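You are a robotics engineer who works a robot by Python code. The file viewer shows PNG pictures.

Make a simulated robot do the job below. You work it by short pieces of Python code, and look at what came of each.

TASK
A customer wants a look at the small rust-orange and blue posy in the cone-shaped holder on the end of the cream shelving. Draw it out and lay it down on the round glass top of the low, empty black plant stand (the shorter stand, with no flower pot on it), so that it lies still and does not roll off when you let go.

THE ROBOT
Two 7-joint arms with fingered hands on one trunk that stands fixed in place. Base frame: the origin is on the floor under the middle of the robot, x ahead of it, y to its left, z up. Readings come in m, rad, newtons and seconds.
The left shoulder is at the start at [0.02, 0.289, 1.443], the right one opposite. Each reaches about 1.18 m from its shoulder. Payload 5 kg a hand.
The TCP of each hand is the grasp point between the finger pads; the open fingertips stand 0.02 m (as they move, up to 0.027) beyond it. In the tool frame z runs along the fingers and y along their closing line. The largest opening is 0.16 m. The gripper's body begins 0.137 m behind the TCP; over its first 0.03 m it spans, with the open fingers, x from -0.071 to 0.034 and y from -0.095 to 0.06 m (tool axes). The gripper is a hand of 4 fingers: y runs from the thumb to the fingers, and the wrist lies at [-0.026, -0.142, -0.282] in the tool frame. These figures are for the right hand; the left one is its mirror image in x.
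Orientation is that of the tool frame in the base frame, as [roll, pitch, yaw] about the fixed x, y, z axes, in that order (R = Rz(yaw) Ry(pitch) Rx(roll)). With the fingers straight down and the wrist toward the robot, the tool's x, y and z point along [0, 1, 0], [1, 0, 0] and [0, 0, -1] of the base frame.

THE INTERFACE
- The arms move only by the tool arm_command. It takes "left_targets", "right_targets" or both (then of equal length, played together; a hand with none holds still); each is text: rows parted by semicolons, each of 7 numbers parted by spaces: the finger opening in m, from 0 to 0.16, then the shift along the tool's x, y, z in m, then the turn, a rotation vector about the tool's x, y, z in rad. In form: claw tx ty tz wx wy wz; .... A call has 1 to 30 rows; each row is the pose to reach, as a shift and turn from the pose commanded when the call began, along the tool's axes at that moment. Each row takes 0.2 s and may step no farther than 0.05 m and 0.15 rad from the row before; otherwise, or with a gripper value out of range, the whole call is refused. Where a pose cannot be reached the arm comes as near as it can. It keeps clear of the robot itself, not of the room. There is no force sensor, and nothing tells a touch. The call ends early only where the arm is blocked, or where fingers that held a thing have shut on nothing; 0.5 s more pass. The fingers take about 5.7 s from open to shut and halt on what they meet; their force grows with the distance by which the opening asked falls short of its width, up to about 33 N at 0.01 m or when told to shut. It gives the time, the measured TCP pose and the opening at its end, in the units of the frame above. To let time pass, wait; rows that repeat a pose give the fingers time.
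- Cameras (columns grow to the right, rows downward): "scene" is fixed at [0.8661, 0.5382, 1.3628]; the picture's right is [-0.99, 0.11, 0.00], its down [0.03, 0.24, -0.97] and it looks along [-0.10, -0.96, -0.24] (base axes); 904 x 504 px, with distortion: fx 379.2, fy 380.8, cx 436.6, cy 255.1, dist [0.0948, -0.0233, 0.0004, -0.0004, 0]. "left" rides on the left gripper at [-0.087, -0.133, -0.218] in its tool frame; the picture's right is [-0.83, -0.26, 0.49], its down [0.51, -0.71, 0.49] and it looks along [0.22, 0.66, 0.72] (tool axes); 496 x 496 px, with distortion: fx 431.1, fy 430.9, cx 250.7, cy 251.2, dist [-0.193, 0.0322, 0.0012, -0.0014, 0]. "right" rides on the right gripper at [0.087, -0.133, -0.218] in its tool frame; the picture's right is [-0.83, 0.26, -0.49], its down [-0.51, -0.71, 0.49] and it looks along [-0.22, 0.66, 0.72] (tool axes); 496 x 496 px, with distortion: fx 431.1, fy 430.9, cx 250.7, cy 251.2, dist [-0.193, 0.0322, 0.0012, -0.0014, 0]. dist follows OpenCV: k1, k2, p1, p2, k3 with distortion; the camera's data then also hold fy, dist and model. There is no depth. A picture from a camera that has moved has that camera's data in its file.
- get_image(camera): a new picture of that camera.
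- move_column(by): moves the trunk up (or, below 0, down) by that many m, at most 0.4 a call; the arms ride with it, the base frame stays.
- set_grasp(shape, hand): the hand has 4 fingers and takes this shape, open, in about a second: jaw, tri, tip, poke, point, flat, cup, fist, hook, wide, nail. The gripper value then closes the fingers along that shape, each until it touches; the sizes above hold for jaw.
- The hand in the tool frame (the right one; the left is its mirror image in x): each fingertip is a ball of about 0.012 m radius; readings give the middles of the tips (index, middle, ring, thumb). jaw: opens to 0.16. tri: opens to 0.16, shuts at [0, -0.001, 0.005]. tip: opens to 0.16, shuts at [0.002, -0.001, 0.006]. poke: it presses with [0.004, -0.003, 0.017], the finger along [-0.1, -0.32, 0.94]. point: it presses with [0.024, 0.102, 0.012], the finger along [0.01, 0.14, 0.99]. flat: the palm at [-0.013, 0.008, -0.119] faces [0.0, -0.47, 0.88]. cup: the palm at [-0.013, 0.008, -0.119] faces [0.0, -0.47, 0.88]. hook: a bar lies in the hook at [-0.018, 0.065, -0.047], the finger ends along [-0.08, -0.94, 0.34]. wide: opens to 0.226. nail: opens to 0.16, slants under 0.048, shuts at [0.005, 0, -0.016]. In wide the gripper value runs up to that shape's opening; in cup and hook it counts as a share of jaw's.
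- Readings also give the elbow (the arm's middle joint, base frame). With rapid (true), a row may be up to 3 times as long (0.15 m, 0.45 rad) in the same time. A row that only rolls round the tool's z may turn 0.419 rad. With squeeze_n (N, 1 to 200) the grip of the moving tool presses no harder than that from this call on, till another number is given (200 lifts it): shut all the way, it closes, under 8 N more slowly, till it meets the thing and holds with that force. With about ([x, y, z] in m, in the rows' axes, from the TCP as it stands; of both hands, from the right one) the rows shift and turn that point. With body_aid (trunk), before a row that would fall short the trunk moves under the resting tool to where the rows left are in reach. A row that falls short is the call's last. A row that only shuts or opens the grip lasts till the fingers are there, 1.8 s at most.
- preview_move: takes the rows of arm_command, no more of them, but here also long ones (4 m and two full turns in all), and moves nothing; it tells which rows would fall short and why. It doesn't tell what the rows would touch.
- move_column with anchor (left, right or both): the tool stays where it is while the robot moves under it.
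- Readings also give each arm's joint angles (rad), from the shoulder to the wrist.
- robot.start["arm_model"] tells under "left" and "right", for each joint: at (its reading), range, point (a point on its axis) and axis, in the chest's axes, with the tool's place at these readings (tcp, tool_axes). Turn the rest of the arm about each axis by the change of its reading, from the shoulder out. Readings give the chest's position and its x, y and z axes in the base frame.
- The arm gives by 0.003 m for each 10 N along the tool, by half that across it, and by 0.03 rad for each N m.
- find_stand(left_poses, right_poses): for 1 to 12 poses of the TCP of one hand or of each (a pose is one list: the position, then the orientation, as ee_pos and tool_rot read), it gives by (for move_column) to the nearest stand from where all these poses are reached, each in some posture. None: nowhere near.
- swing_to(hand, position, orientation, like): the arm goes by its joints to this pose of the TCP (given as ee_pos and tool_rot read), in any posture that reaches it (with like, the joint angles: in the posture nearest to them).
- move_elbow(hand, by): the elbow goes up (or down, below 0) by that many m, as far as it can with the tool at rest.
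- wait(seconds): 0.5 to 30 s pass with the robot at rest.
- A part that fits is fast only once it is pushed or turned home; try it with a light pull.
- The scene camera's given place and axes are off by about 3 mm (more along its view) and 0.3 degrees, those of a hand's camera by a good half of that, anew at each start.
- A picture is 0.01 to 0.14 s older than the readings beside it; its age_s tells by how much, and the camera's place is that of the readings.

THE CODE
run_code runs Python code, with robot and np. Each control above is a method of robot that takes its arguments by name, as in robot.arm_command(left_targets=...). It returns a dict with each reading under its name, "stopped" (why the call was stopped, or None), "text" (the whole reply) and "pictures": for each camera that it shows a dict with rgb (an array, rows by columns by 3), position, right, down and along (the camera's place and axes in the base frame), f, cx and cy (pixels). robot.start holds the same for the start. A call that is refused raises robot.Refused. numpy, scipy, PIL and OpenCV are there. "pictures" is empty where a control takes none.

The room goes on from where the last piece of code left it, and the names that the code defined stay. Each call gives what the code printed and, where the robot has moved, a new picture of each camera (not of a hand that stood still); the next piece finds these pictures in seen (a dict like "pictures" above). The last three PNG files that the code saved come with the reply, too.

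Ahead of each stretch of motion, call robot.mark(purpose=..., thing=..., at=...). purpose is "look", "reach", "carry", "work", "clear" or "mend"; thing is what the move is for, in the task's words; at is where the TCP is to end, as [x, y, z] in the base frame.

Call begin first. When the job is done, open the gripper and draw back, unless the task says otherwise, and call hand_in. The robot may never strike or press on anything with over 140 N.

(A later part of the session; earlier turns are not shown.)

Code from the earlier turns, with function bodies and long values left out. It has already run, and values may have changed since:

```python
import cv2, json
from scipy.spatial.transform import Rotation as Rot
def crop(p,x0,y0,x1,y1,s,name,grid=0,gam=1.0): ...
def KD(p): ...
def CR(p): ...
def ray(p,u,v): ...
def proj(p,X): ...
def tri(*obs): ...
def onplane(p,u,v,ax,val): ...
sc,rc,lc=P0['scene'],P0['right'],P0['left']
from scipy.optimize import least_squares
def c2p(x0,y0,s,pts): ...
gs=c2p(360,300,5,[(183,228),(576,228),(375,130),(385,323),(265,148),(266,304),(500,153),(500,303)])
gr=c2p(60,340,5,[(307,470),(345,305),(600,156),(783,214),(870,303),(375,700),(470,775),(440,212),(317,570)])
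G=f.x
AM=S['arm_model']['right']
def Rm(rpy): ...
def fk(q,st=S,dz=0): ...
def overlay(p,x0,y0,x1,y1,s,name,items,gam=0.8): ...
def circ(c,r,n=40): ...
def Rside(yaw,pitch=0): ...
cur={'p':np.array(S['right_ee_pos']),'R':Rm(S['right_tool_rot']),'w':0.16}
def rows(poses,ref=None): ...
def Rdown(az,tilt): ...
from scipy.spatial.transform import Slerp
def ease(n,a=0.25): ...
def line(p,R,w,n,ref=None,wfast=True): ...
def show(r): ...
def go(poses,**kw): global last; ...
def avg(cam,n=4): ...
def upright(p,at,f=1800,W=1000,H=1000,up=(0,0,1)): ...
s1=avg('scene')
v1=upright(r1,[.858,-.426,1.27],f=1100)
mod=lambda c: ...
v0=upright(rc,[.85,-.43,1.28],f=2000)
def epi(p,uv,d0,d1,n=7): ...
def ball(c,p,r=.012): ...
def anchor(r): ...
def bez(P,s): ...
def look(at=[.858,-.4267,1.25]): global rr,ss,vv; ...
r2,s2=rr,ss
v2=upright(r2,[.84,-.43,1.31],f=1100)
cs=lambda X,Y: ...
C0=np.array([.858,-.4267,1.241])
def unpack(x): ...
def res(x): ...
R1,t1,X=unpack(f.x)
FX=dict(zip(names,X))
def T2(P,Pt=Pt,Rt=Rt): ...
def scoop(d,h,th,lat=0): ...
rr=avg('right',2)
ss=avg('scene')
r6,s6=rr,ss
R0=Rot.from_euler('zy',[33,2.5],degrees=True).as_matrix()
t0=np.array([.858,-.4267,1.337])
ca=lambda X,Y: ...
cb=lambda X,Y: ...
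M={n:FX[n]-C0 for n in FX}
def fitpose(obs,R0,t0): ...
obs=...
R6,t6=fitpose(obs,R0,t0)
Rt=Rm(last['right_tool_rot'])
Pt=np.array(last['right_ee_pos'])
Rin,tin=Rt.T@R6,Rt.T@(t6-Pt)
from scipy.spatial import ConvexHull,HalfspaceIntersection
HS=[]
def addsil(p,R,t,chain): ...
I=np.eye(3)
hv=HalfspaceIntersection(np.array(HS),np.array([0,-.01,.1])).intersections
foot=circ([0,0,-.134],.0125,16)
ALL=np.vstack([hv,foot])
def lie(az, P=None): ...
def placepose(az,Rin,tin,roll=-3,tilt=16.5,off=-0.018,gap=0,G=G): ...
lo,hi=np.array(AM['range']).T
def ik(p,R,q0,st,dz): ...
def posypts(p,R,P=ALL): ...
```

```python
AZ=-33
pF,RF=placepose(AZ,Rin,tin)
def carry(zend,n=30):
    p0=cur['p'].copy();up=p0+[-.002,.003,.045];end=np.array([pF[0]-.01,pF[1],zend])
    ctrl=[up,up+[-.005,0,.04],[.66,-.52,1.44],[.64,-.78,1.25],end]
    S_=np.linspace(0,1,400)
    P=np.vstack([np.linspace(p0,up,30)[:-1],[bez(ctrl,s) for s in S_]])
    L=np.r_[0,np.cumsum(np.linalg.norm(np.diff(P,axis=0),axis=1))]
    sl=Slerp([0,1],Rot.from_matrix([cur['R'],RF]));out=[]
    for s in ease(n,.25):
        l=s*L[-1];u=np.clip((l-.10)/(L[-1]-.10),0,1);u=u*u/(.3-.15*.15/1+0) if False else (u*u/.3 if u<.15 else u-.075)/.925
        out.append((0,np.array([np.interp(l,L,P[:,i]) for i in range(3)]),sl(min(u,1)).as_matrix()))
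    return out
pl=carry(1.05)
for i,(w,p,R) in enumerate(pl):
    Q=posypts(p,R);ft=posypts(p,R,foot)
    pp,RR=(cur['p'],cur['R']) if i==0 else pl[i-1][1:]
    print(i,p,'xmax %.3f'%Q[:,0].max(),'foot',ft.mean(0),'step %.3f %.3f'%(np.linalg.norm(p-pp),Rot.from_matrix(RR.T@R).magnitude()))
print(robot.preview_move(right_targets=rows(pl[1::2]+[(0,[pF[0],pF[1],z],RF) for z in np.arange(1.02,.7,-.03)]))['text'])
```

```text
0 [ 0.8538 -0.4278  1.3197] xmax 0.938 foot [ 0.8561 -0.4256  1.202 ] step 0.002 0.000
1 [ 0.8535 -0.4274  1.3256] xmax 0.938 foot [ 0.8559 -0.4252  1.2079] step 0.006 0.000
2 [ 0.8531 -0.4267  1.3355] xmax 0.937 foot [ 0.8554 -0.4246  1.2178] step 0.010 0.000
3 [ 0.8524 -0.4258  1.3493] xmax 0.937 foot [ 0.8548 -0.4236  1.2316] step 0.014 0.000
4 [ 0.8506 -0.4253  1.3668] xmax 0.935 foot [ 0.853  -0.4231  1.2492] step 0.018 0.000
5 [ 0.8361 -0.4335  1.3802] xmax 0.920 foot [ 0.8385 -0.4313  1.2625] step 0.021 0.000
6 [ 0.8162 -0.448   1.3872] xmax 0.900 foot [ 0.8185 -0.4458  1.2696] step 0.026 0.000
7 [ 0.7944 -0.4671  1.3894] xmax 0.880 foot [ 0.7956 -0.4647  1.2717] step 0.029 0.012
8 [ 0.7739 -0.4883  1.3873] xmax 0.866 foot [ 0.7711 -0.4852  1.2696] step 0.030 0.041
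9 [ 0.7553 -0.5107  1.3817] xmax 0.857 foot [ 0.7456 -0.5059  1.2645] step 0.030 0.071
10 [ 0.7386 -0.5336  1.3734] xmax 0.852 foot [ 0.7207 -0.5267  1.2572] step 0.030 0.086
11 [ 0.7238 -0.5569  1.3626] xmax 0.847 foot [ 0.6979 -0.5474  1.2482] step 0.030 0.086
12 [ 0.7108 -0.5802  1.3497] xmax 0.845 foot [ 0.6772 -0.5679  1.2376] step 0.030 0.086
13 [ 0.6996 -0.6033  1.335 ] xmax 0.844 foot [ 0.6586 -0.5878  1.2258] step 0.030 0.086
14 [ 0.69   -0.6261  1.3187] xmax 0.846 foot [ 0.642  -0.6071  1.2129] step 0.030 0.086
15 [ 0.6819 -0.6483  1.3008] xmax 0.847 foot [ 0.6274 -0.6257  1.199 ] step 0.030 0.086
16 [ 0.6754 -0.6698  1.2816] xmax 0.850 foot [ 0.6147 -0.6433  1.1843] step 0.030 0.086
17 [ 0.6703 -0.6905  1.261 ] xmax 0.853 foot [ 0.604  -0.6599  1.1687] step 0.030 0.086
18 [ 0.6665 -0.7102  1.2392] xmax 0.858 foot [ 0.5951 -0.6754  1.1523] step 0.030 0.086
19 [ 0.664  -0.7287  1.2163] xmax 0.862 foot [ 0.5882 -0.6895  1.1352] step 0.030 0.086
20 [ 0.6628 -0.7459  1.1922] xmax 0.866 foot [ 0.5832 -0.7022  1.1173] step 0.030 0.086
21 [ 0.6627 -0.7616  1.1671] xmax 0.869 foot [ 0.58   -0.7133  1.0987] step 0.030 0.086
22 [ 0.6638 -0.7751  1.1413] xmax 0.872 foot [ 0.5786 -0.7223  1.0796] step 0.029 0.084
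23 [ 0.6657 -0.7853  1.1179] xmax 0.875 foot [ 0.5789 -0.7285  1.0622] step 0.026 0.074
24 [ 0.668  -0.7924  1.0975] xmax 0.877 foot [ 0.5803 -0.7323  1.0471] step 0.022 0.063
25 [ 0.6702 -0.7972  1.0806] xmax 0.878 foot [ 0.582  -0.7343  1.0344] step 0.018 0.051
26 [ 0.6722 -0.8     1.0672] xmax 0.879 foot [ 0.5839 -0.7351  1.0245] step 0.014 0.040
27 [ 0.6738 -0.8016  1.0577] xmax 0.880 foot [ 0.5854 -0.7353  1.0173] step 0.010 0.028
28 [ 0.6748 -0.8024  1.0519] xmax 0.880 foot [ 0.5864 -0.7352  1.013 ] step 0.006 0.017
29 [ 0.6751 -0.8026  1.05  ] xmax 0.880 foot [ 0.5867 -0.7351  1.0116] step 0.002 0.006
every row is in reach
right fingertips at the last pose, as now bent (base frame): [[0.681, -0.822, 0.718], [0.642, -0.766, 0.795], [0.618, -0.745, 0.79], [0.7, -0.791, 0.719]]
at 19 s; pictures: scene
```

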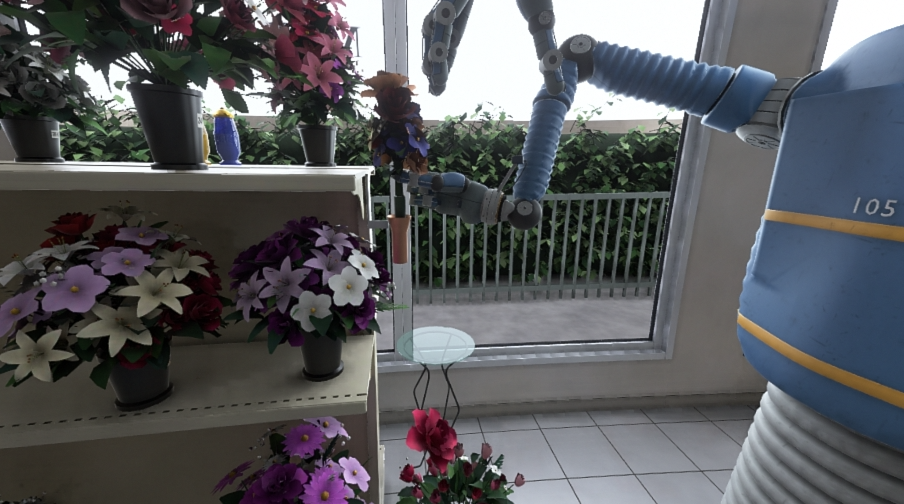

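```python
Rmid=Slerp([0,1],Rot.from_matrix([cur['R'],RF]))(0.62).as_matrix()
def carry(end,Rend,n=28):
    p0=cur['p'].copy();up=p0+[-.002,.003,.04]
    ctrl=[up,up+[0,0,.05],up+[-.03,0,.06],[.66,-.54,1.42],[.66,-.79,1.25],end]
    P=np.vstack([np.linspace(p0,up,30)[:-1],[bez(ctrl,s) for s in np.linspace(0,1,400)]])
    L=np.r_[0,np.cumsum(np.linalg.norm(np.diff(P,axis=0),axis=1))]
    sl=Slerp([0,1],Rot.from_matrix([cur['R'],Rend]));out=[]
    for s in ease(n,.25):
        l=s*L[-1];u=np.clip((l-.10)/(L[-1]-.10),0,1);u=(u*u/.3 if u<.15 else u-.075)/.925
        out.append((0,np.array([np.interp(l,L,P[:,i]) for i in range(3)]),sl(min(u,1)).as_matrix()))
    return out
pl=carry(np.array([.68,-.80,0.99]),Rmid)
print([ (round(posypts(p,R,foot).mean(0)[0],3),round(posypts(p,R,foot).mean(0)[2],3)) for w,p,R in pl[:8]], max(posypts(p,R)[:,0].max() for w,p,R in pl[8:]))
print(robot.preview_move(right_targets=rows(pl[1::2]+[(0,[pF[0],pF[1],z],RF) for z in np.arange(.8,.65,-.02)]))['text'])
robot.mark(purpose='carry',thing='rust-orange and blue posy',at=pF.tolist())
r=go(pl)
def chk():
    global rr,ss,Rt,Pt
    rr=avg('right',2);ss=avg('scene');Rt=Rm(last['right_tool_rot']);Pt=np.array(last['right_ee_pos'])
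    u,v=proj(ss,Pt)[0].astype(int)
    Q=posypts(Pt,Rt);h=ConvexHull(proj(ss,Q)).vertices
    overlay(ss,u-75,v-70,u+65,v+55,8,'b.png',[(Q[np.r_[h,h[0]]],(255,255,0),None),(circ(G[:3],G[3]),(255,0,0),None)],0.65)
    crop({'rgb':np.hstack([r6['rgb'],rr['rgb']])},0,0,992,496,2,'a.png',0,0.6)
chk()
```

```text
[(np.float64(0.856), np.float64(1.202)), (np.float64(0.856), np.float64(1.21)), (np.float64(0.855), np.float64(1.222)), (np.float64(0.854), np.float64(1.239)), (np.float64(0.851), np.float64(1.261)), (np.float64(0.833), np.float64(1.277)), (np.float64(0.808), np.float64(1.281)), (np.float64(0.782), np.float64(1.277))] 0.8748277896093197
right hand would fall short: row 21, 22 (row 21: the arm is stretched; short by 0.009 m and 0.0 rad; the last pose is in reach with the trunk moved by -0.15 m; with body_aid the robot looks for a place from which the rows are in reach)
right fingertips at the last pose, as now bent (base frame): [[0.681, -0.823, 0.658], [0.642, -0.767, 0.735], [0.618, -0.746, 0.73], [0.7, -0.791, 0.659]]
stopped None
time_s 24.9
right_ee_pos [0.6807, -0.8004, 0.9924]
right_tool_rot [-2.898, -0.976, -0.508]
right_width 0.0114
right_fingertips [[0.003, 0.0171, 0.0071], [-0.0139, -0.0037, -0.092], [-0.0449, -0.0062, -0.1037], [0.0005, -0.0194, 0.0038]]
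right_joint angles [1.977, 0.726, -0.08, 1.693, 0.415, 0.93, 1.028]
right_elbow [0.335, -0.5882, 1.5413]
left_ee_pos [0.7086, -0.0872, 1.4706]
chest position [0.0109, -0.0074, 1.441]
trunk travel left (down, up) [-0.444, 0.246]
err [ 0.0007 -0.0004  0.0024] [-0.0007 -0.0014 -0.0029]
at 25 s; pictures: scene, right, b.png, a.png
```

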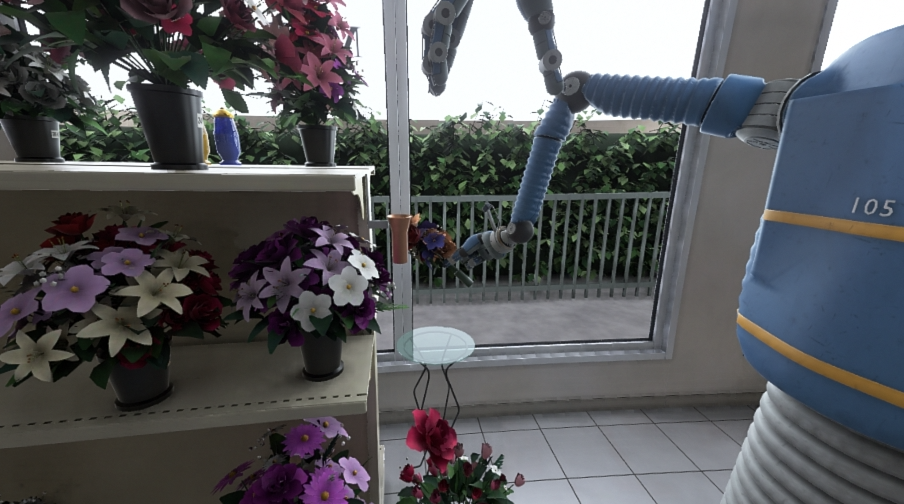

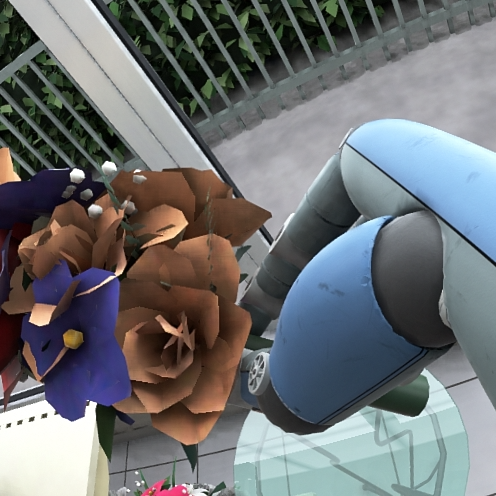

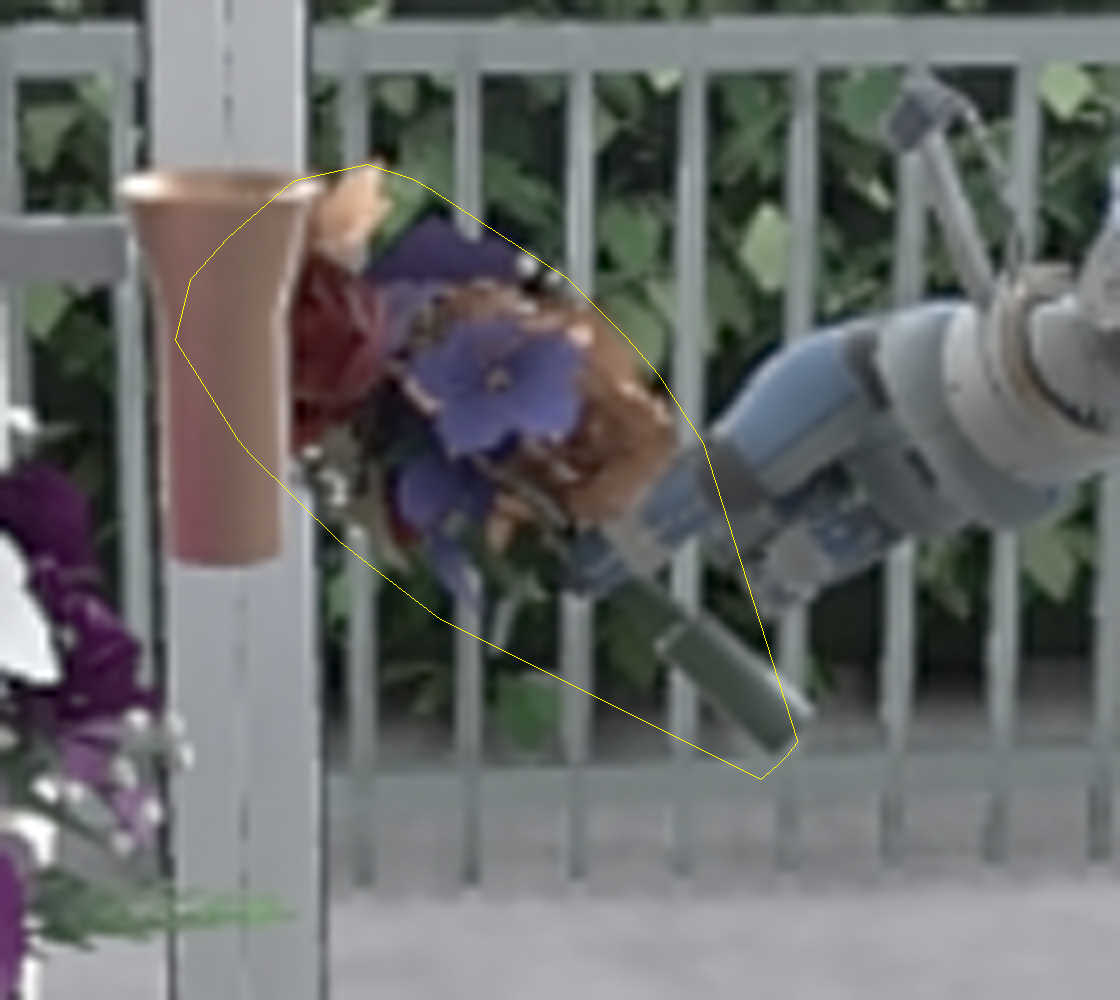

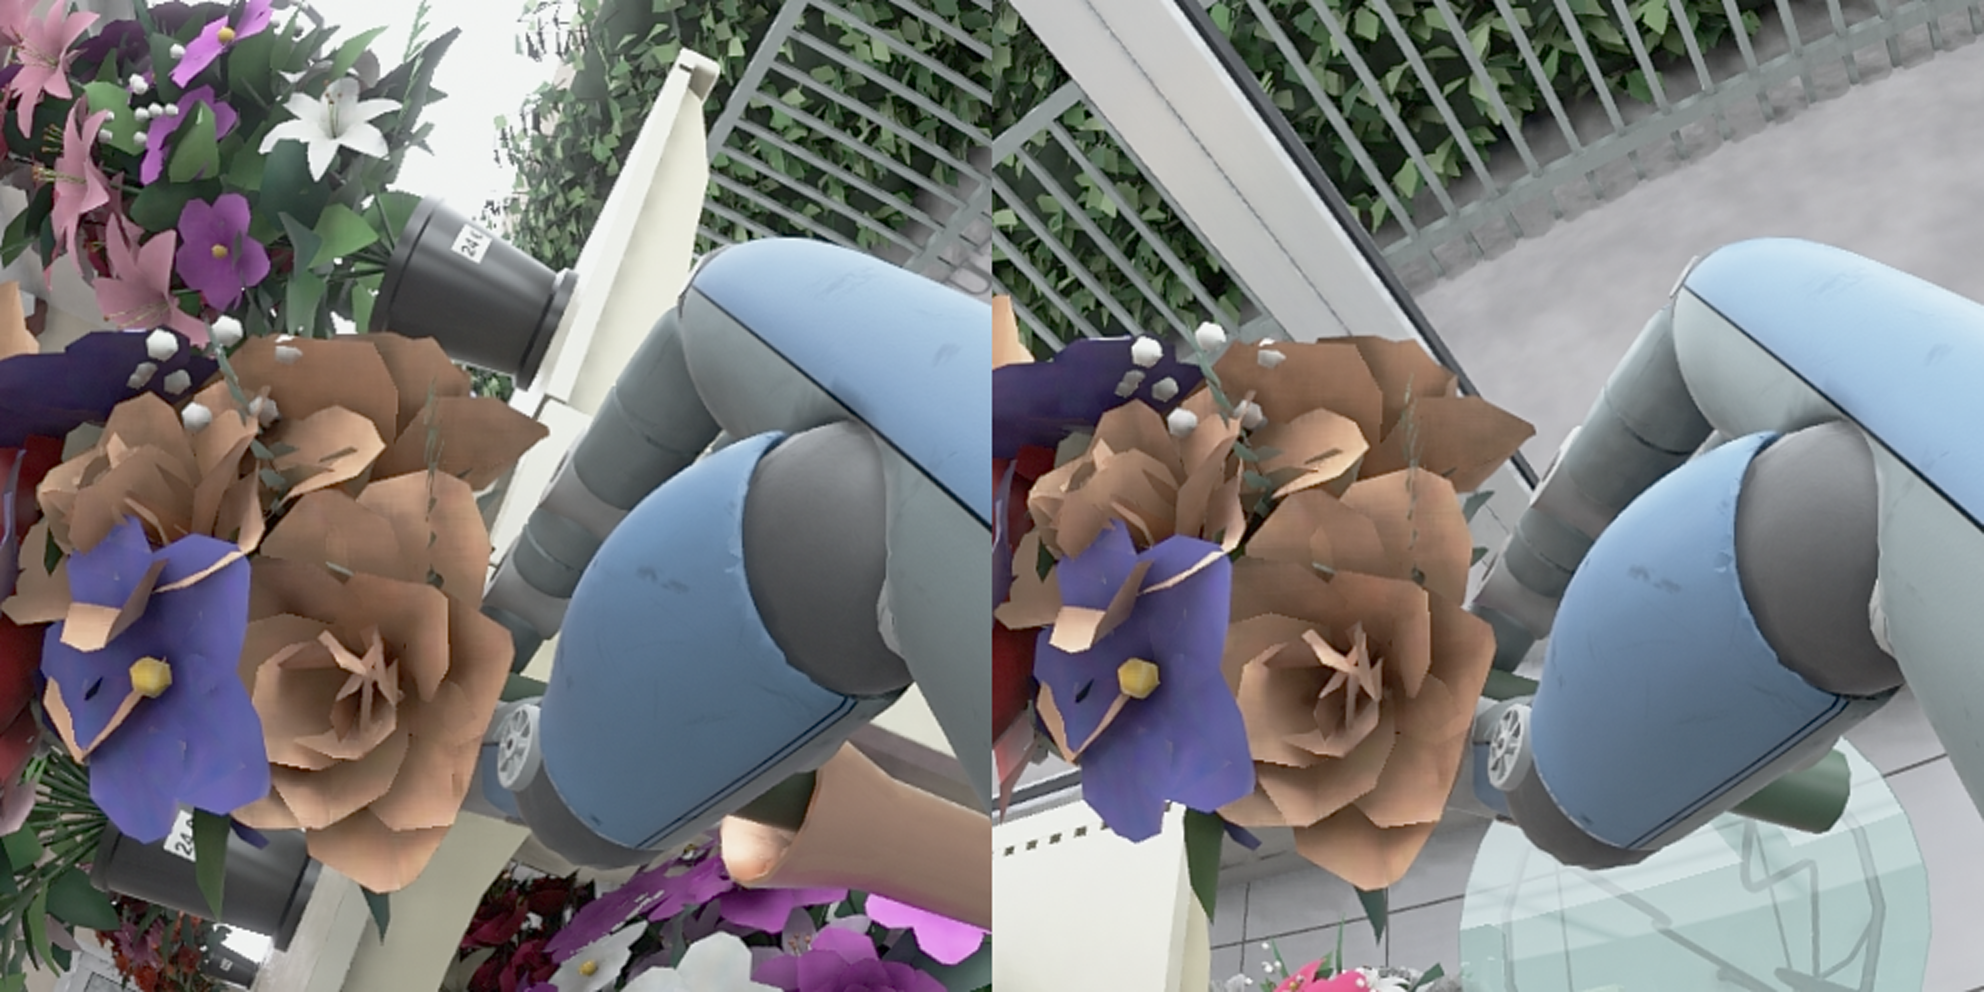

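```python
r7,s7=rr,ss;last7=last
overlay(r7,220,350,496,496,5,'a.png',[(circ(G[:3],G[3],120),(255,0,0),None),(posypts(Pt,Rt,foot),(255,255,0),None)],1.0)
crop(r7,0,140,300,496,3,'b.png',20,0.6)
overlay(s7,385,315,485,375,12,'c.png',[(circ(G[:3],G[3],120),(255,0,0),None)],1.0)
```

```text
at 25 s; pictures: a.png, b.png, c.png
```

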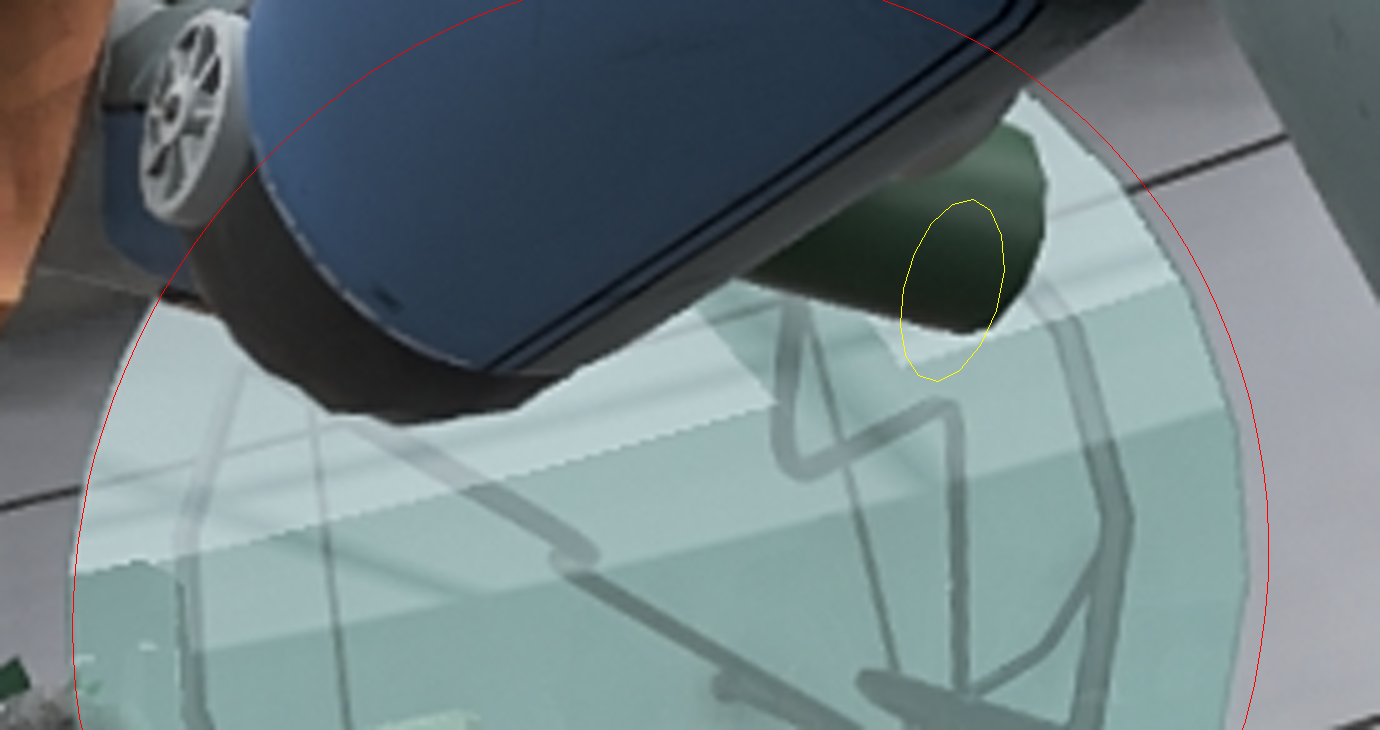

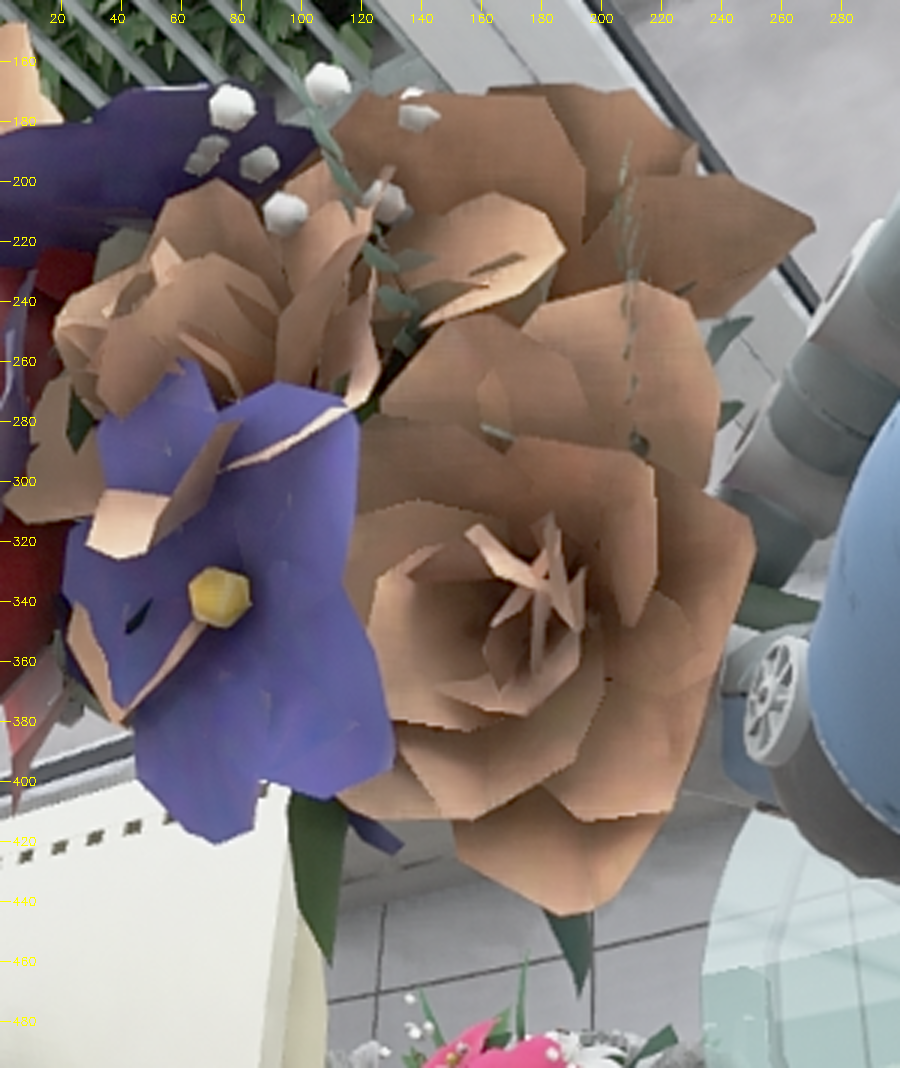

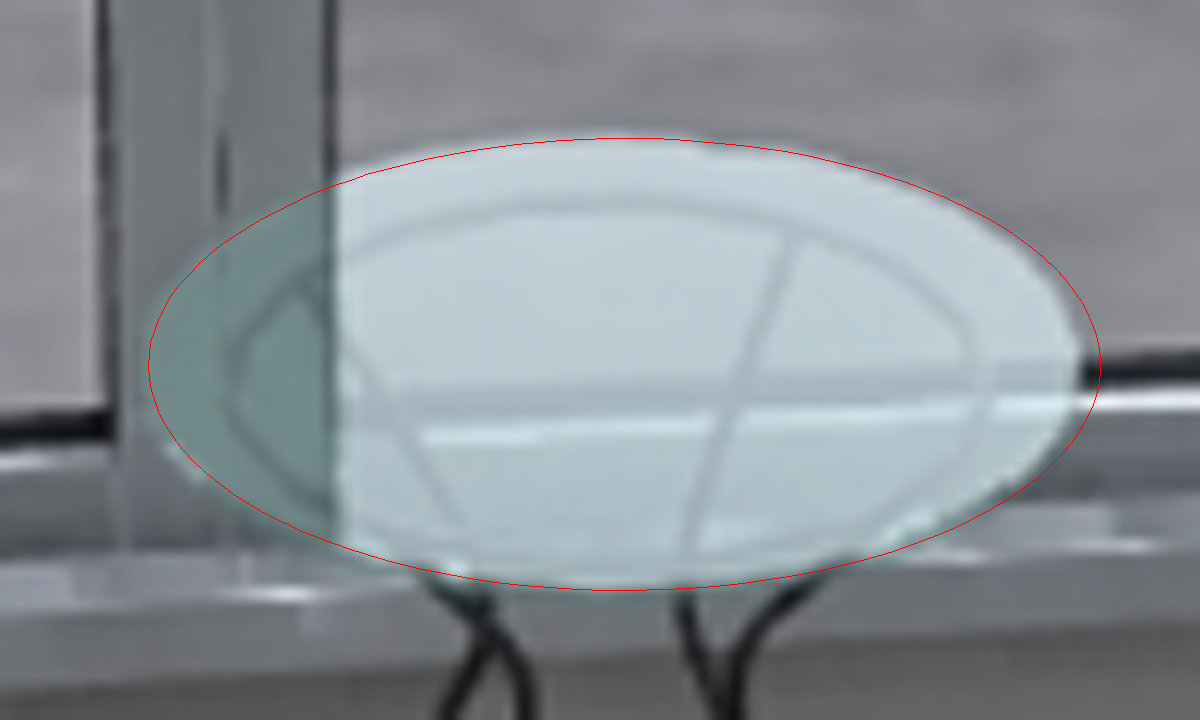

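```python
g7=c2p(220,350,5,[(160,298),(100,410),(70,570),(72,680),(1028,90),(1127,192),(1185,285),(1233,410),(1248,590),(1226,720)])
def res(q):
    r=[]
    for p,pts,w in((sc,gs,.4),(rc,gr,.6),(r7,g7,1)):
        for u,v in pts:
            X=onplane(p,u,v,2,q[2]); r.append(w*(np.hypot(X[0]-q[0],X[1]-q[1])-q[3]))
    return r
f=least_squares(res,G);print(f.x,np.round(f.fun,4));G=f.x
u0,v0_=proj(s7,Pt)[0].astype(int);c7=lambda X,Y:(u0-75+X/8-.5,v0_-70+Y/8-.5)
ft7=c2p(220,350,5,[(985,228)])[0]
print('foot end',tri((r7,*ft7),(s7,*c7(795,732))))
obs=[('h1',r7,*ca(220,597)),('b1',r7,*ca(416,111)),('b2',r7,*ca(327,83)),('b3',r7,*ca(232,106)),('K',r7,*ca(566,250)),('tipb',r7,*ca(393,760)),('G',r7,*ca(687,303)),('A',r7,*ca(815,229)),
('h1',s7,*c7(498,377)),('b2',s7,*c7(526,266)),([0,0,-.134],r7,*ft7),([0,0,-.134],s7,*c7(795,732))]
R7,t7=fitpose(obs,Rt@Rin,Pt+Rt@tin)
Rin7,tin7=Rt.T@R7,Rt.T@(t7-Pt);print(Rin7,tin7,np.degrees(Rot.from_matrix(Rin7@Rin.T).as_rotvec()),'foot in tool',Rin7@[0,0,-.134]+tin7, Rt.T@(tri((r7,*ft7),(s7,*c7(795,732)))[0]-Pt))
```

```text
[ 0.7214 -0.8136  0.6698  0.1526] [ 0.0009 -0.001   0.0027  0.0015  0.0025  0.0008 -0.0008  0.0006  0.001
  0.0015 -0.0027 -0.0033 -0.0028  0.0039  0.0018 -0.0021  0.0021  0.
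  0.0025  0.0006 -0.0002  0.0003 -0.0008 -0.0012 -0.0009 -0.0013 -0.0014]
foot end (array([ 0.5983, -0.7654,  0.9215]), [np.float64(0.0003212426342008717), np.float64(0.00032124263420087396)])
res mm [ 1.1  1.2  1.5  1.8  1.9  1.   3.1  2.2  3.7 16.   4.2  5.5]
[[-0.2855 -0.033   0.9578]
 [-0.113  -0.9913 -0.0678]
 [ 0.9517 -0.1276  0.2793]] [ 0.0149 -0.0096  0.0045] [ 2.2915 -3.2804  0.1865] foot in tool [-0.1134 -0.0005 -0.0329] [-0.1086  0.001  -0.0353]
at 25 s; pictures: none, as the robot has not moved
```

```python
ax=np.array([.952,-.035,.303]);ax/=np.linalg.norm(ax);xx=Rin7[:,0]-ax*(Rin7[:,0]@ax);xx/=np.linalg.norm(xx)
Rin=np.c_[xx,np.cross(ax,xx),ax];tin=np.array([.016,-.004,.005]);foot=circ([0,0,-.131],.013,16);ALL=np.vstack([hv,foot])
anchor(last)
pF,RF=placepose(AZ,Rin,tin,roll=-2,tilt=11,off=-.035,G=G)
print(pF,posypts(pF,RF)[:,0].max())
pl=line(pF+[0,0,.03],RF,0,20)
print([round(posypts(p,R)[:,2].min(),3) for w,p,R in pl[-8:]],max(posypts(p,R)[:,0].max() for w,p,R in pl))
pv=robot.preview_move(right_targets=rows(pl+[(0,pF-[0,0,.015],RF)]))['text'];print(pv)
if pv.startswith('every'):
    robot.mark(purpose='carry',thing='rust-orange and blue posy',at=pF.tolist())
    r=go(pl);chk()
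```

```text
[ 0.6762 -0.7883  0.7188] 0.8791990453619842
[np.float64(0.772), np.float64(0.759), np.float64(0.745), np.float64(0.728), np.float64(0.716), np.float64(0.707), np.float64(0.702), np.float64(0.7)] 0.8868610267941649
every row is in reach
right fingertips at the last pose, as now bent (base frame): [[0.672, -0.807, 0.7], [0.636, -0.748, 0.776], [0.611, -0.728, 0.772], [0.69, -0.776, 0.699]]
stopped None
time_s 30.1
right_ee_pos [0.6785, -0.7902, 0.7501]
right_tool_rot [3.062, -0.508, -0.591]
right_width 0.0115
right_fingertips [[0.003, 0.0171, 0.0071], [-0.0139, -0.0037, -0.092], [-0.0449, -0.0062, -0.1037], [0.0014, -0.0192, 0.004]]
right_joint angles [1.335, 0.468, 0.234, 0.824, 1.597, 0.871, -0.019]
right_elbow [0.404, -0.4865, 1.3146]
left_ee_pos [0.7086, -0.0874, 1.4706]
chest position [0.011, -0.0054, 1.4422]
trunk travel left (down, up) [-0.444, 0.246]
err [ 0.0023 -0.0019  0.0013] [-0.0021  0.0058  0.0039]
at 30 s; pictures: scene, right, b.png, a.png
```

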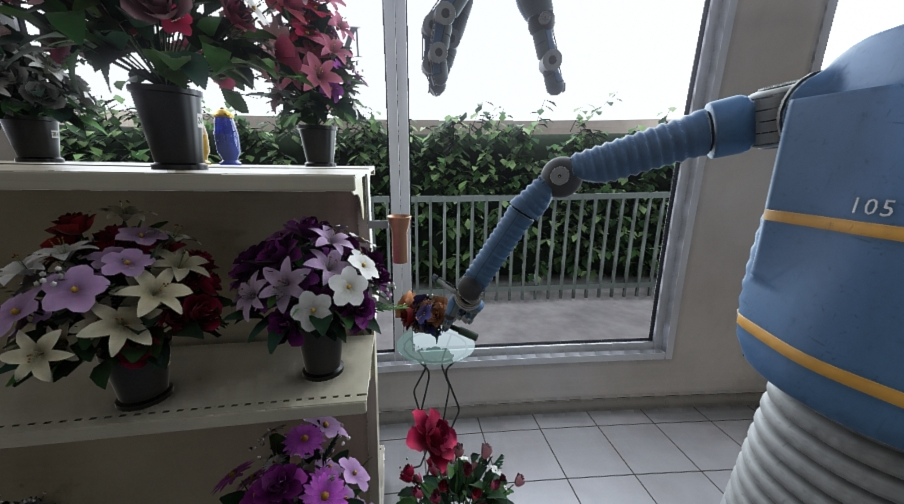

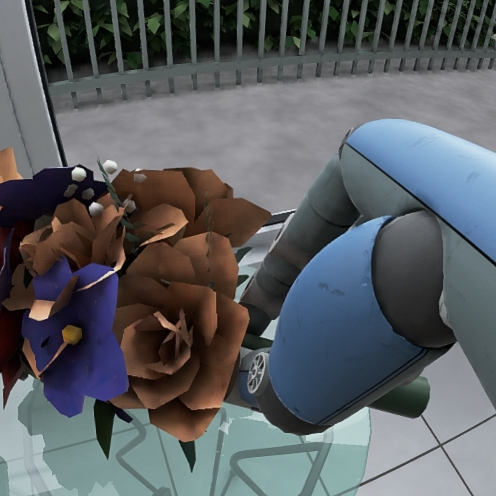

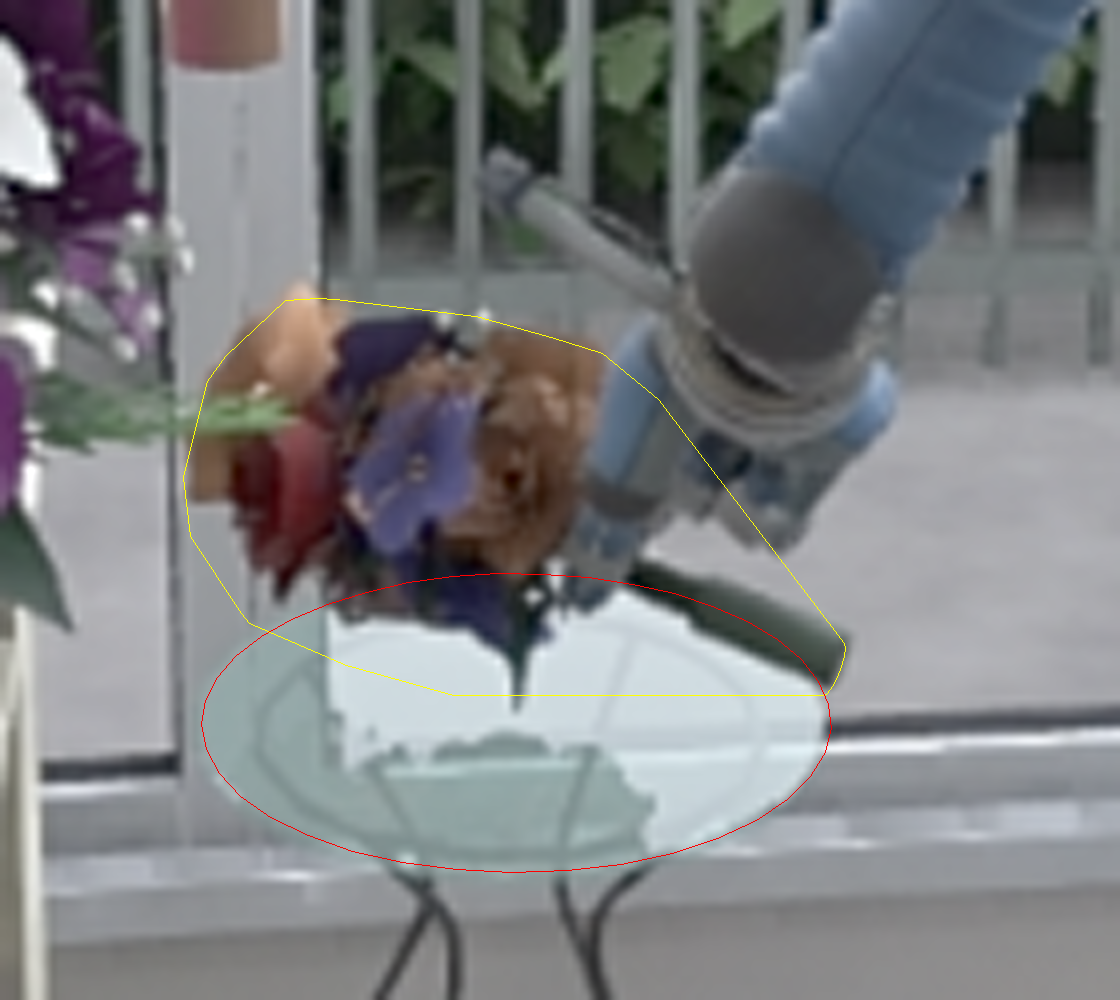

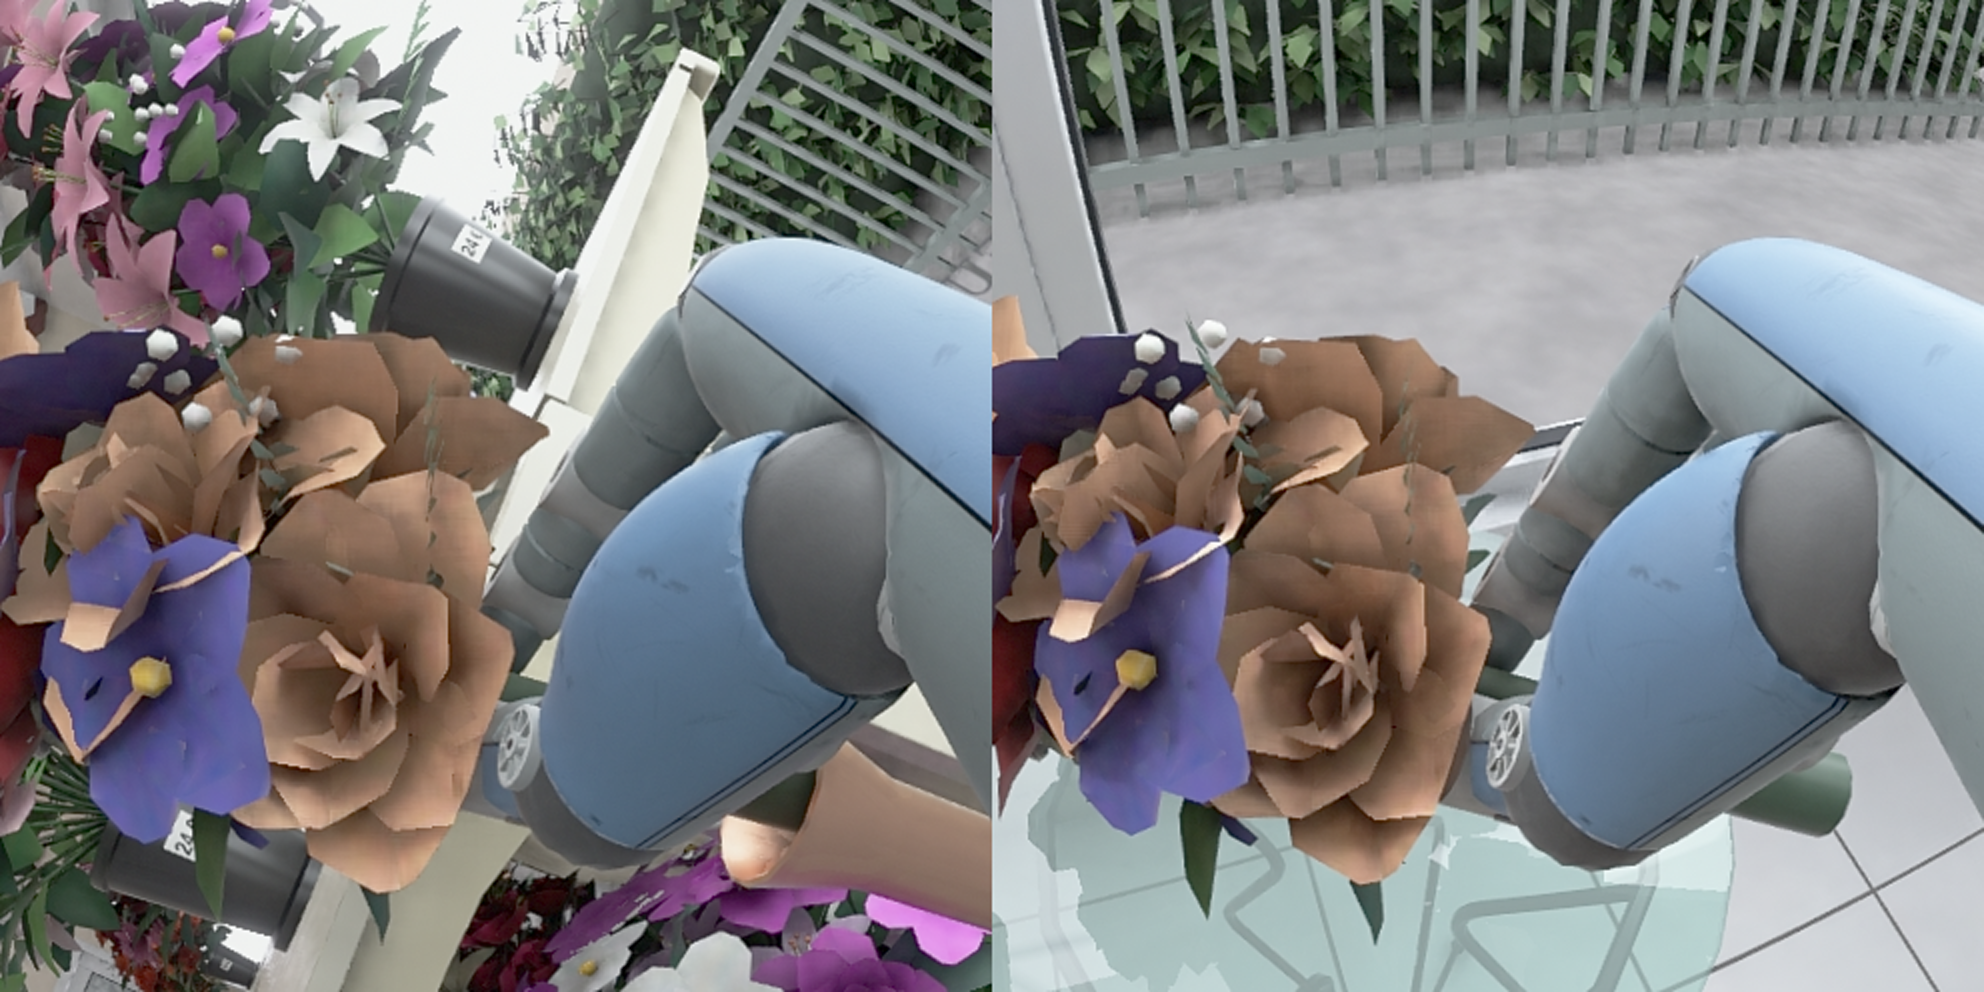

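```python
r8,s8=rr,ss;last8=last
u0,v0_=proj(s8,Pt)[0].astype(int);c8=lambda X,Y:(u0-75+X/8-.5,v0_-70+Y/8-.5)
c2=lambda X,Y:((X-992)/2-.5,Y/2-.5)
print('leaf tip',tri((r8,*c2(1376,944)),(s8,*c8(516,716))))
print('foot',tri((r8,*c2(1830,795)),(s8,*c8(838,662))))
print('blue tip',tri((r8,*c2(1256,840)),(s8,*c8(497,650))))
g8=[c2(1731,820),c2(1734,860),c2(1727,930),c2(1705,988)]
def res(q):
    r=[]
    for p,pts,w in((sc,gs,.4),(rc,gr,.6),(r7,g7,1),(r8,g8,1)):
        for u,v in pts:
            X=onplane(p,u,v,2,q[2]); r.append(w*(np.hypot(X[0]-q[0],X[1]-q[1])-q[3]))
    return r
f=least_squares(res,G);print(f.x,np.round(f.fun,4))
overlay(r8,0,200,496,496,3,'a.png',[(circ(f.x[:3],f.x[3],120),(255,0,0),None)],.7)
def flow(a,b):
    A,B=[cv2.equalizeHist(cv2.cvtColor(x['rgb'].astype(np.uint8),cv2.COLOR_RGB2GRAY)) for x in (a,b)]
    out=[]
    for u,v in [(72,335),(78,174),(96,209),(170,325),(165,225),(60,305),(195,385)]:
        m=cv2.matchTemplate(B[v-45:v+46,max(u-45,0):u+46],A[v-15:v+16,u-15:u+16],cv2.TM_CCOEFF_NORMED);_,q,_,l=cv2.minMaxLoc(m);out.append((l[0]-30,l[1]-30,round(q,2)))
    return out
print(flow(r7,r8))
```

```text
leaf tip (array([ 0.7317, -0.7413,  0.7027]), [np.float64(0.0024572351062354465), np.float64(0.002457235106235421)])
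foot (array([ 0.5838, -0.7257,  0.7282]), [np.float64(0.0021705327105909296), np.float64(0.0021705327105908763)])
blue tip (array([ 0.7476, -0.774 ,  0.723 ]), [np.float64(0.01299814536504425), np.float64(0.012998145365044208)])
[ 0.7227 -0.8185  0.6655  0.1529] [ 0.0002 -0.0002  0.0044  0.0003  0.0035 -0.0006  0.0011  0.      0.0032
  0.0039 -0.0014 -0.0034 -0.0038  0.0052  0.0024  0.      0.004  -0.0015
  0.0017  0.0008  0.0006 -0.0005 -0.0007 -0.0005  0.0006  0.0011  0.0016
 -0.0049 -0.0037 -0.002  -0.0021]
[(-1, -4, 0.97), (1, -1, 0.6), (1, -2, 0.9), (-2, -4, 0.96), (0, -2, 0.91), (-2, -4, 0.98), (-2, -4, 0.95)]
at 30 s; pictures: a.png
```

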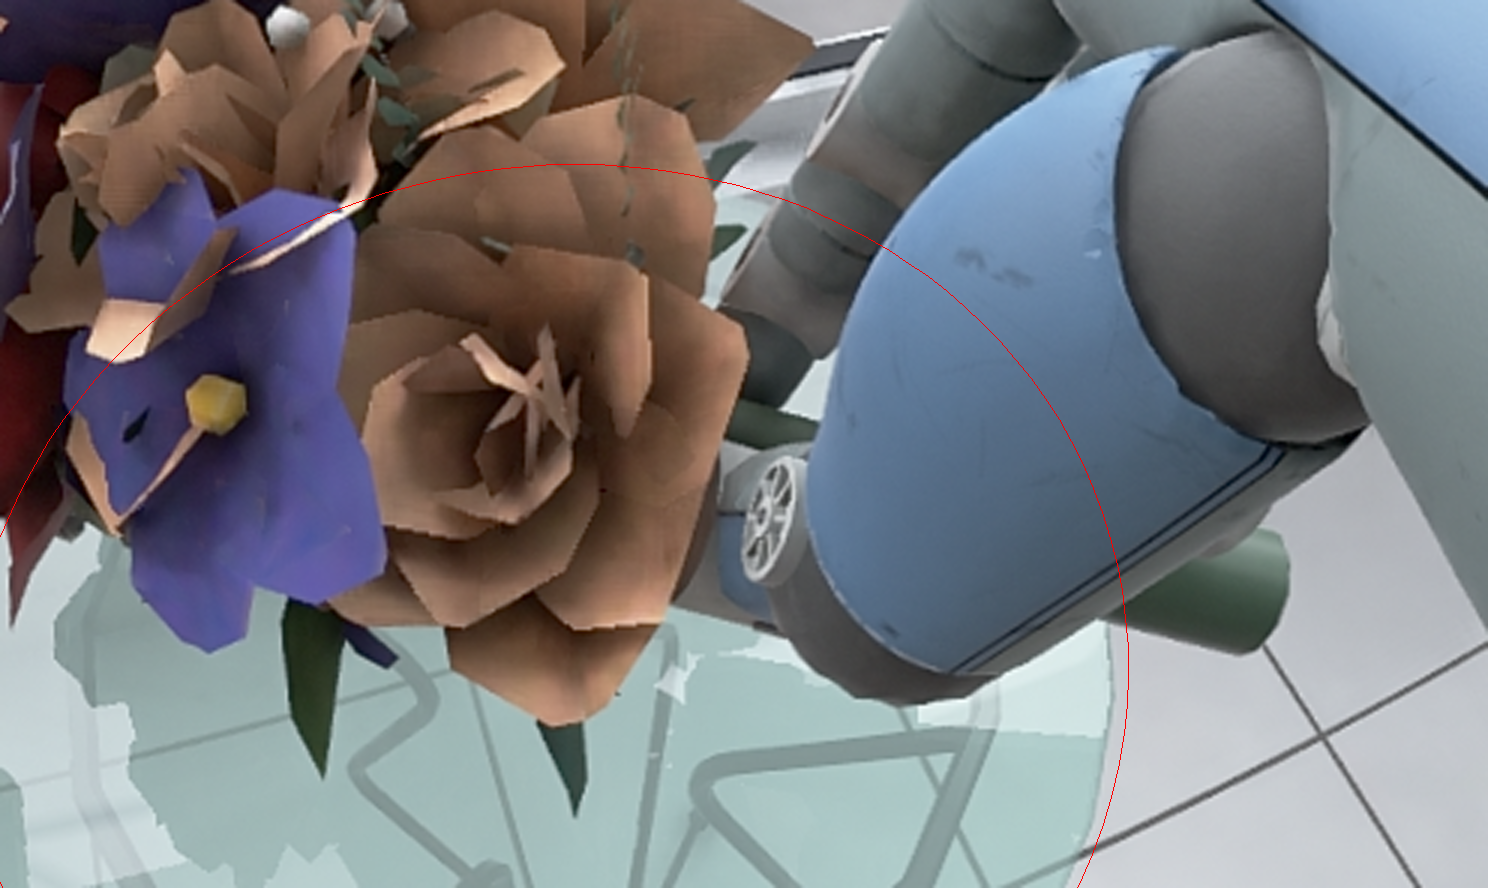

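```python
G=f.x
hdir=np.array([np.cos(np.radians(AZ)),np.sin(np.radians(AZ)),0])
p=cur['p']+.01*hdir-[0,0,.037]
robot.mark(purpose='carry',thing='rust-orange and blue posy',at=p.tolist())
pl=[(0,bez([cur['p'],cur['p']+.01*hdir-[0,0,.012],p],s),cur['R']) for s in ease(9,.45)]
r=go(pl);chk();print(flow(r8,rr))
crop({'rgb':np.hstack([r8['rgb'],rr['rgb']])},0,0,992,496,2,'a.png',0,0.6)
```

```text
stopped None
time_s 32.2
right_ee_pos [0.6868, -0.7951, 0.7124]
right_tool_rot [3.064, -0.505, -0.593]
right_width 0.0114
right_fingertips [[0.0024, 0.0176, 0.0067], [-0.0139, -0.0037, -0.092], [-0.0449, -0.0062, -0.1037], [0.0014, -0.0192, 0.004]]
right_joint angles [1.171, 0.436, 0.314, 0.565, 1.676, 0.878, -0.159]
right_elbow [0.3839, -0.467, 1.2539]
left_ee_pos [0.7086, -0.0873, 1.4706]
chest position [0.0109, -0.0054, 1.4423]
trunk travel left (down, up) [-0.444, 0.246]
err [ 0.0022 -0.0013  0.0006] [-0.0011  0.0027  0.0055]
[(1, -10, 0.97), (6, -5, 0.9), (6, -5, 0.9), (2, -9, 0.83), (4, -5, 0.86), (2, -11, 0.94), (1, -9, 0.98)]
at 32 s; pictures: scene, right, b.png, a.png
```

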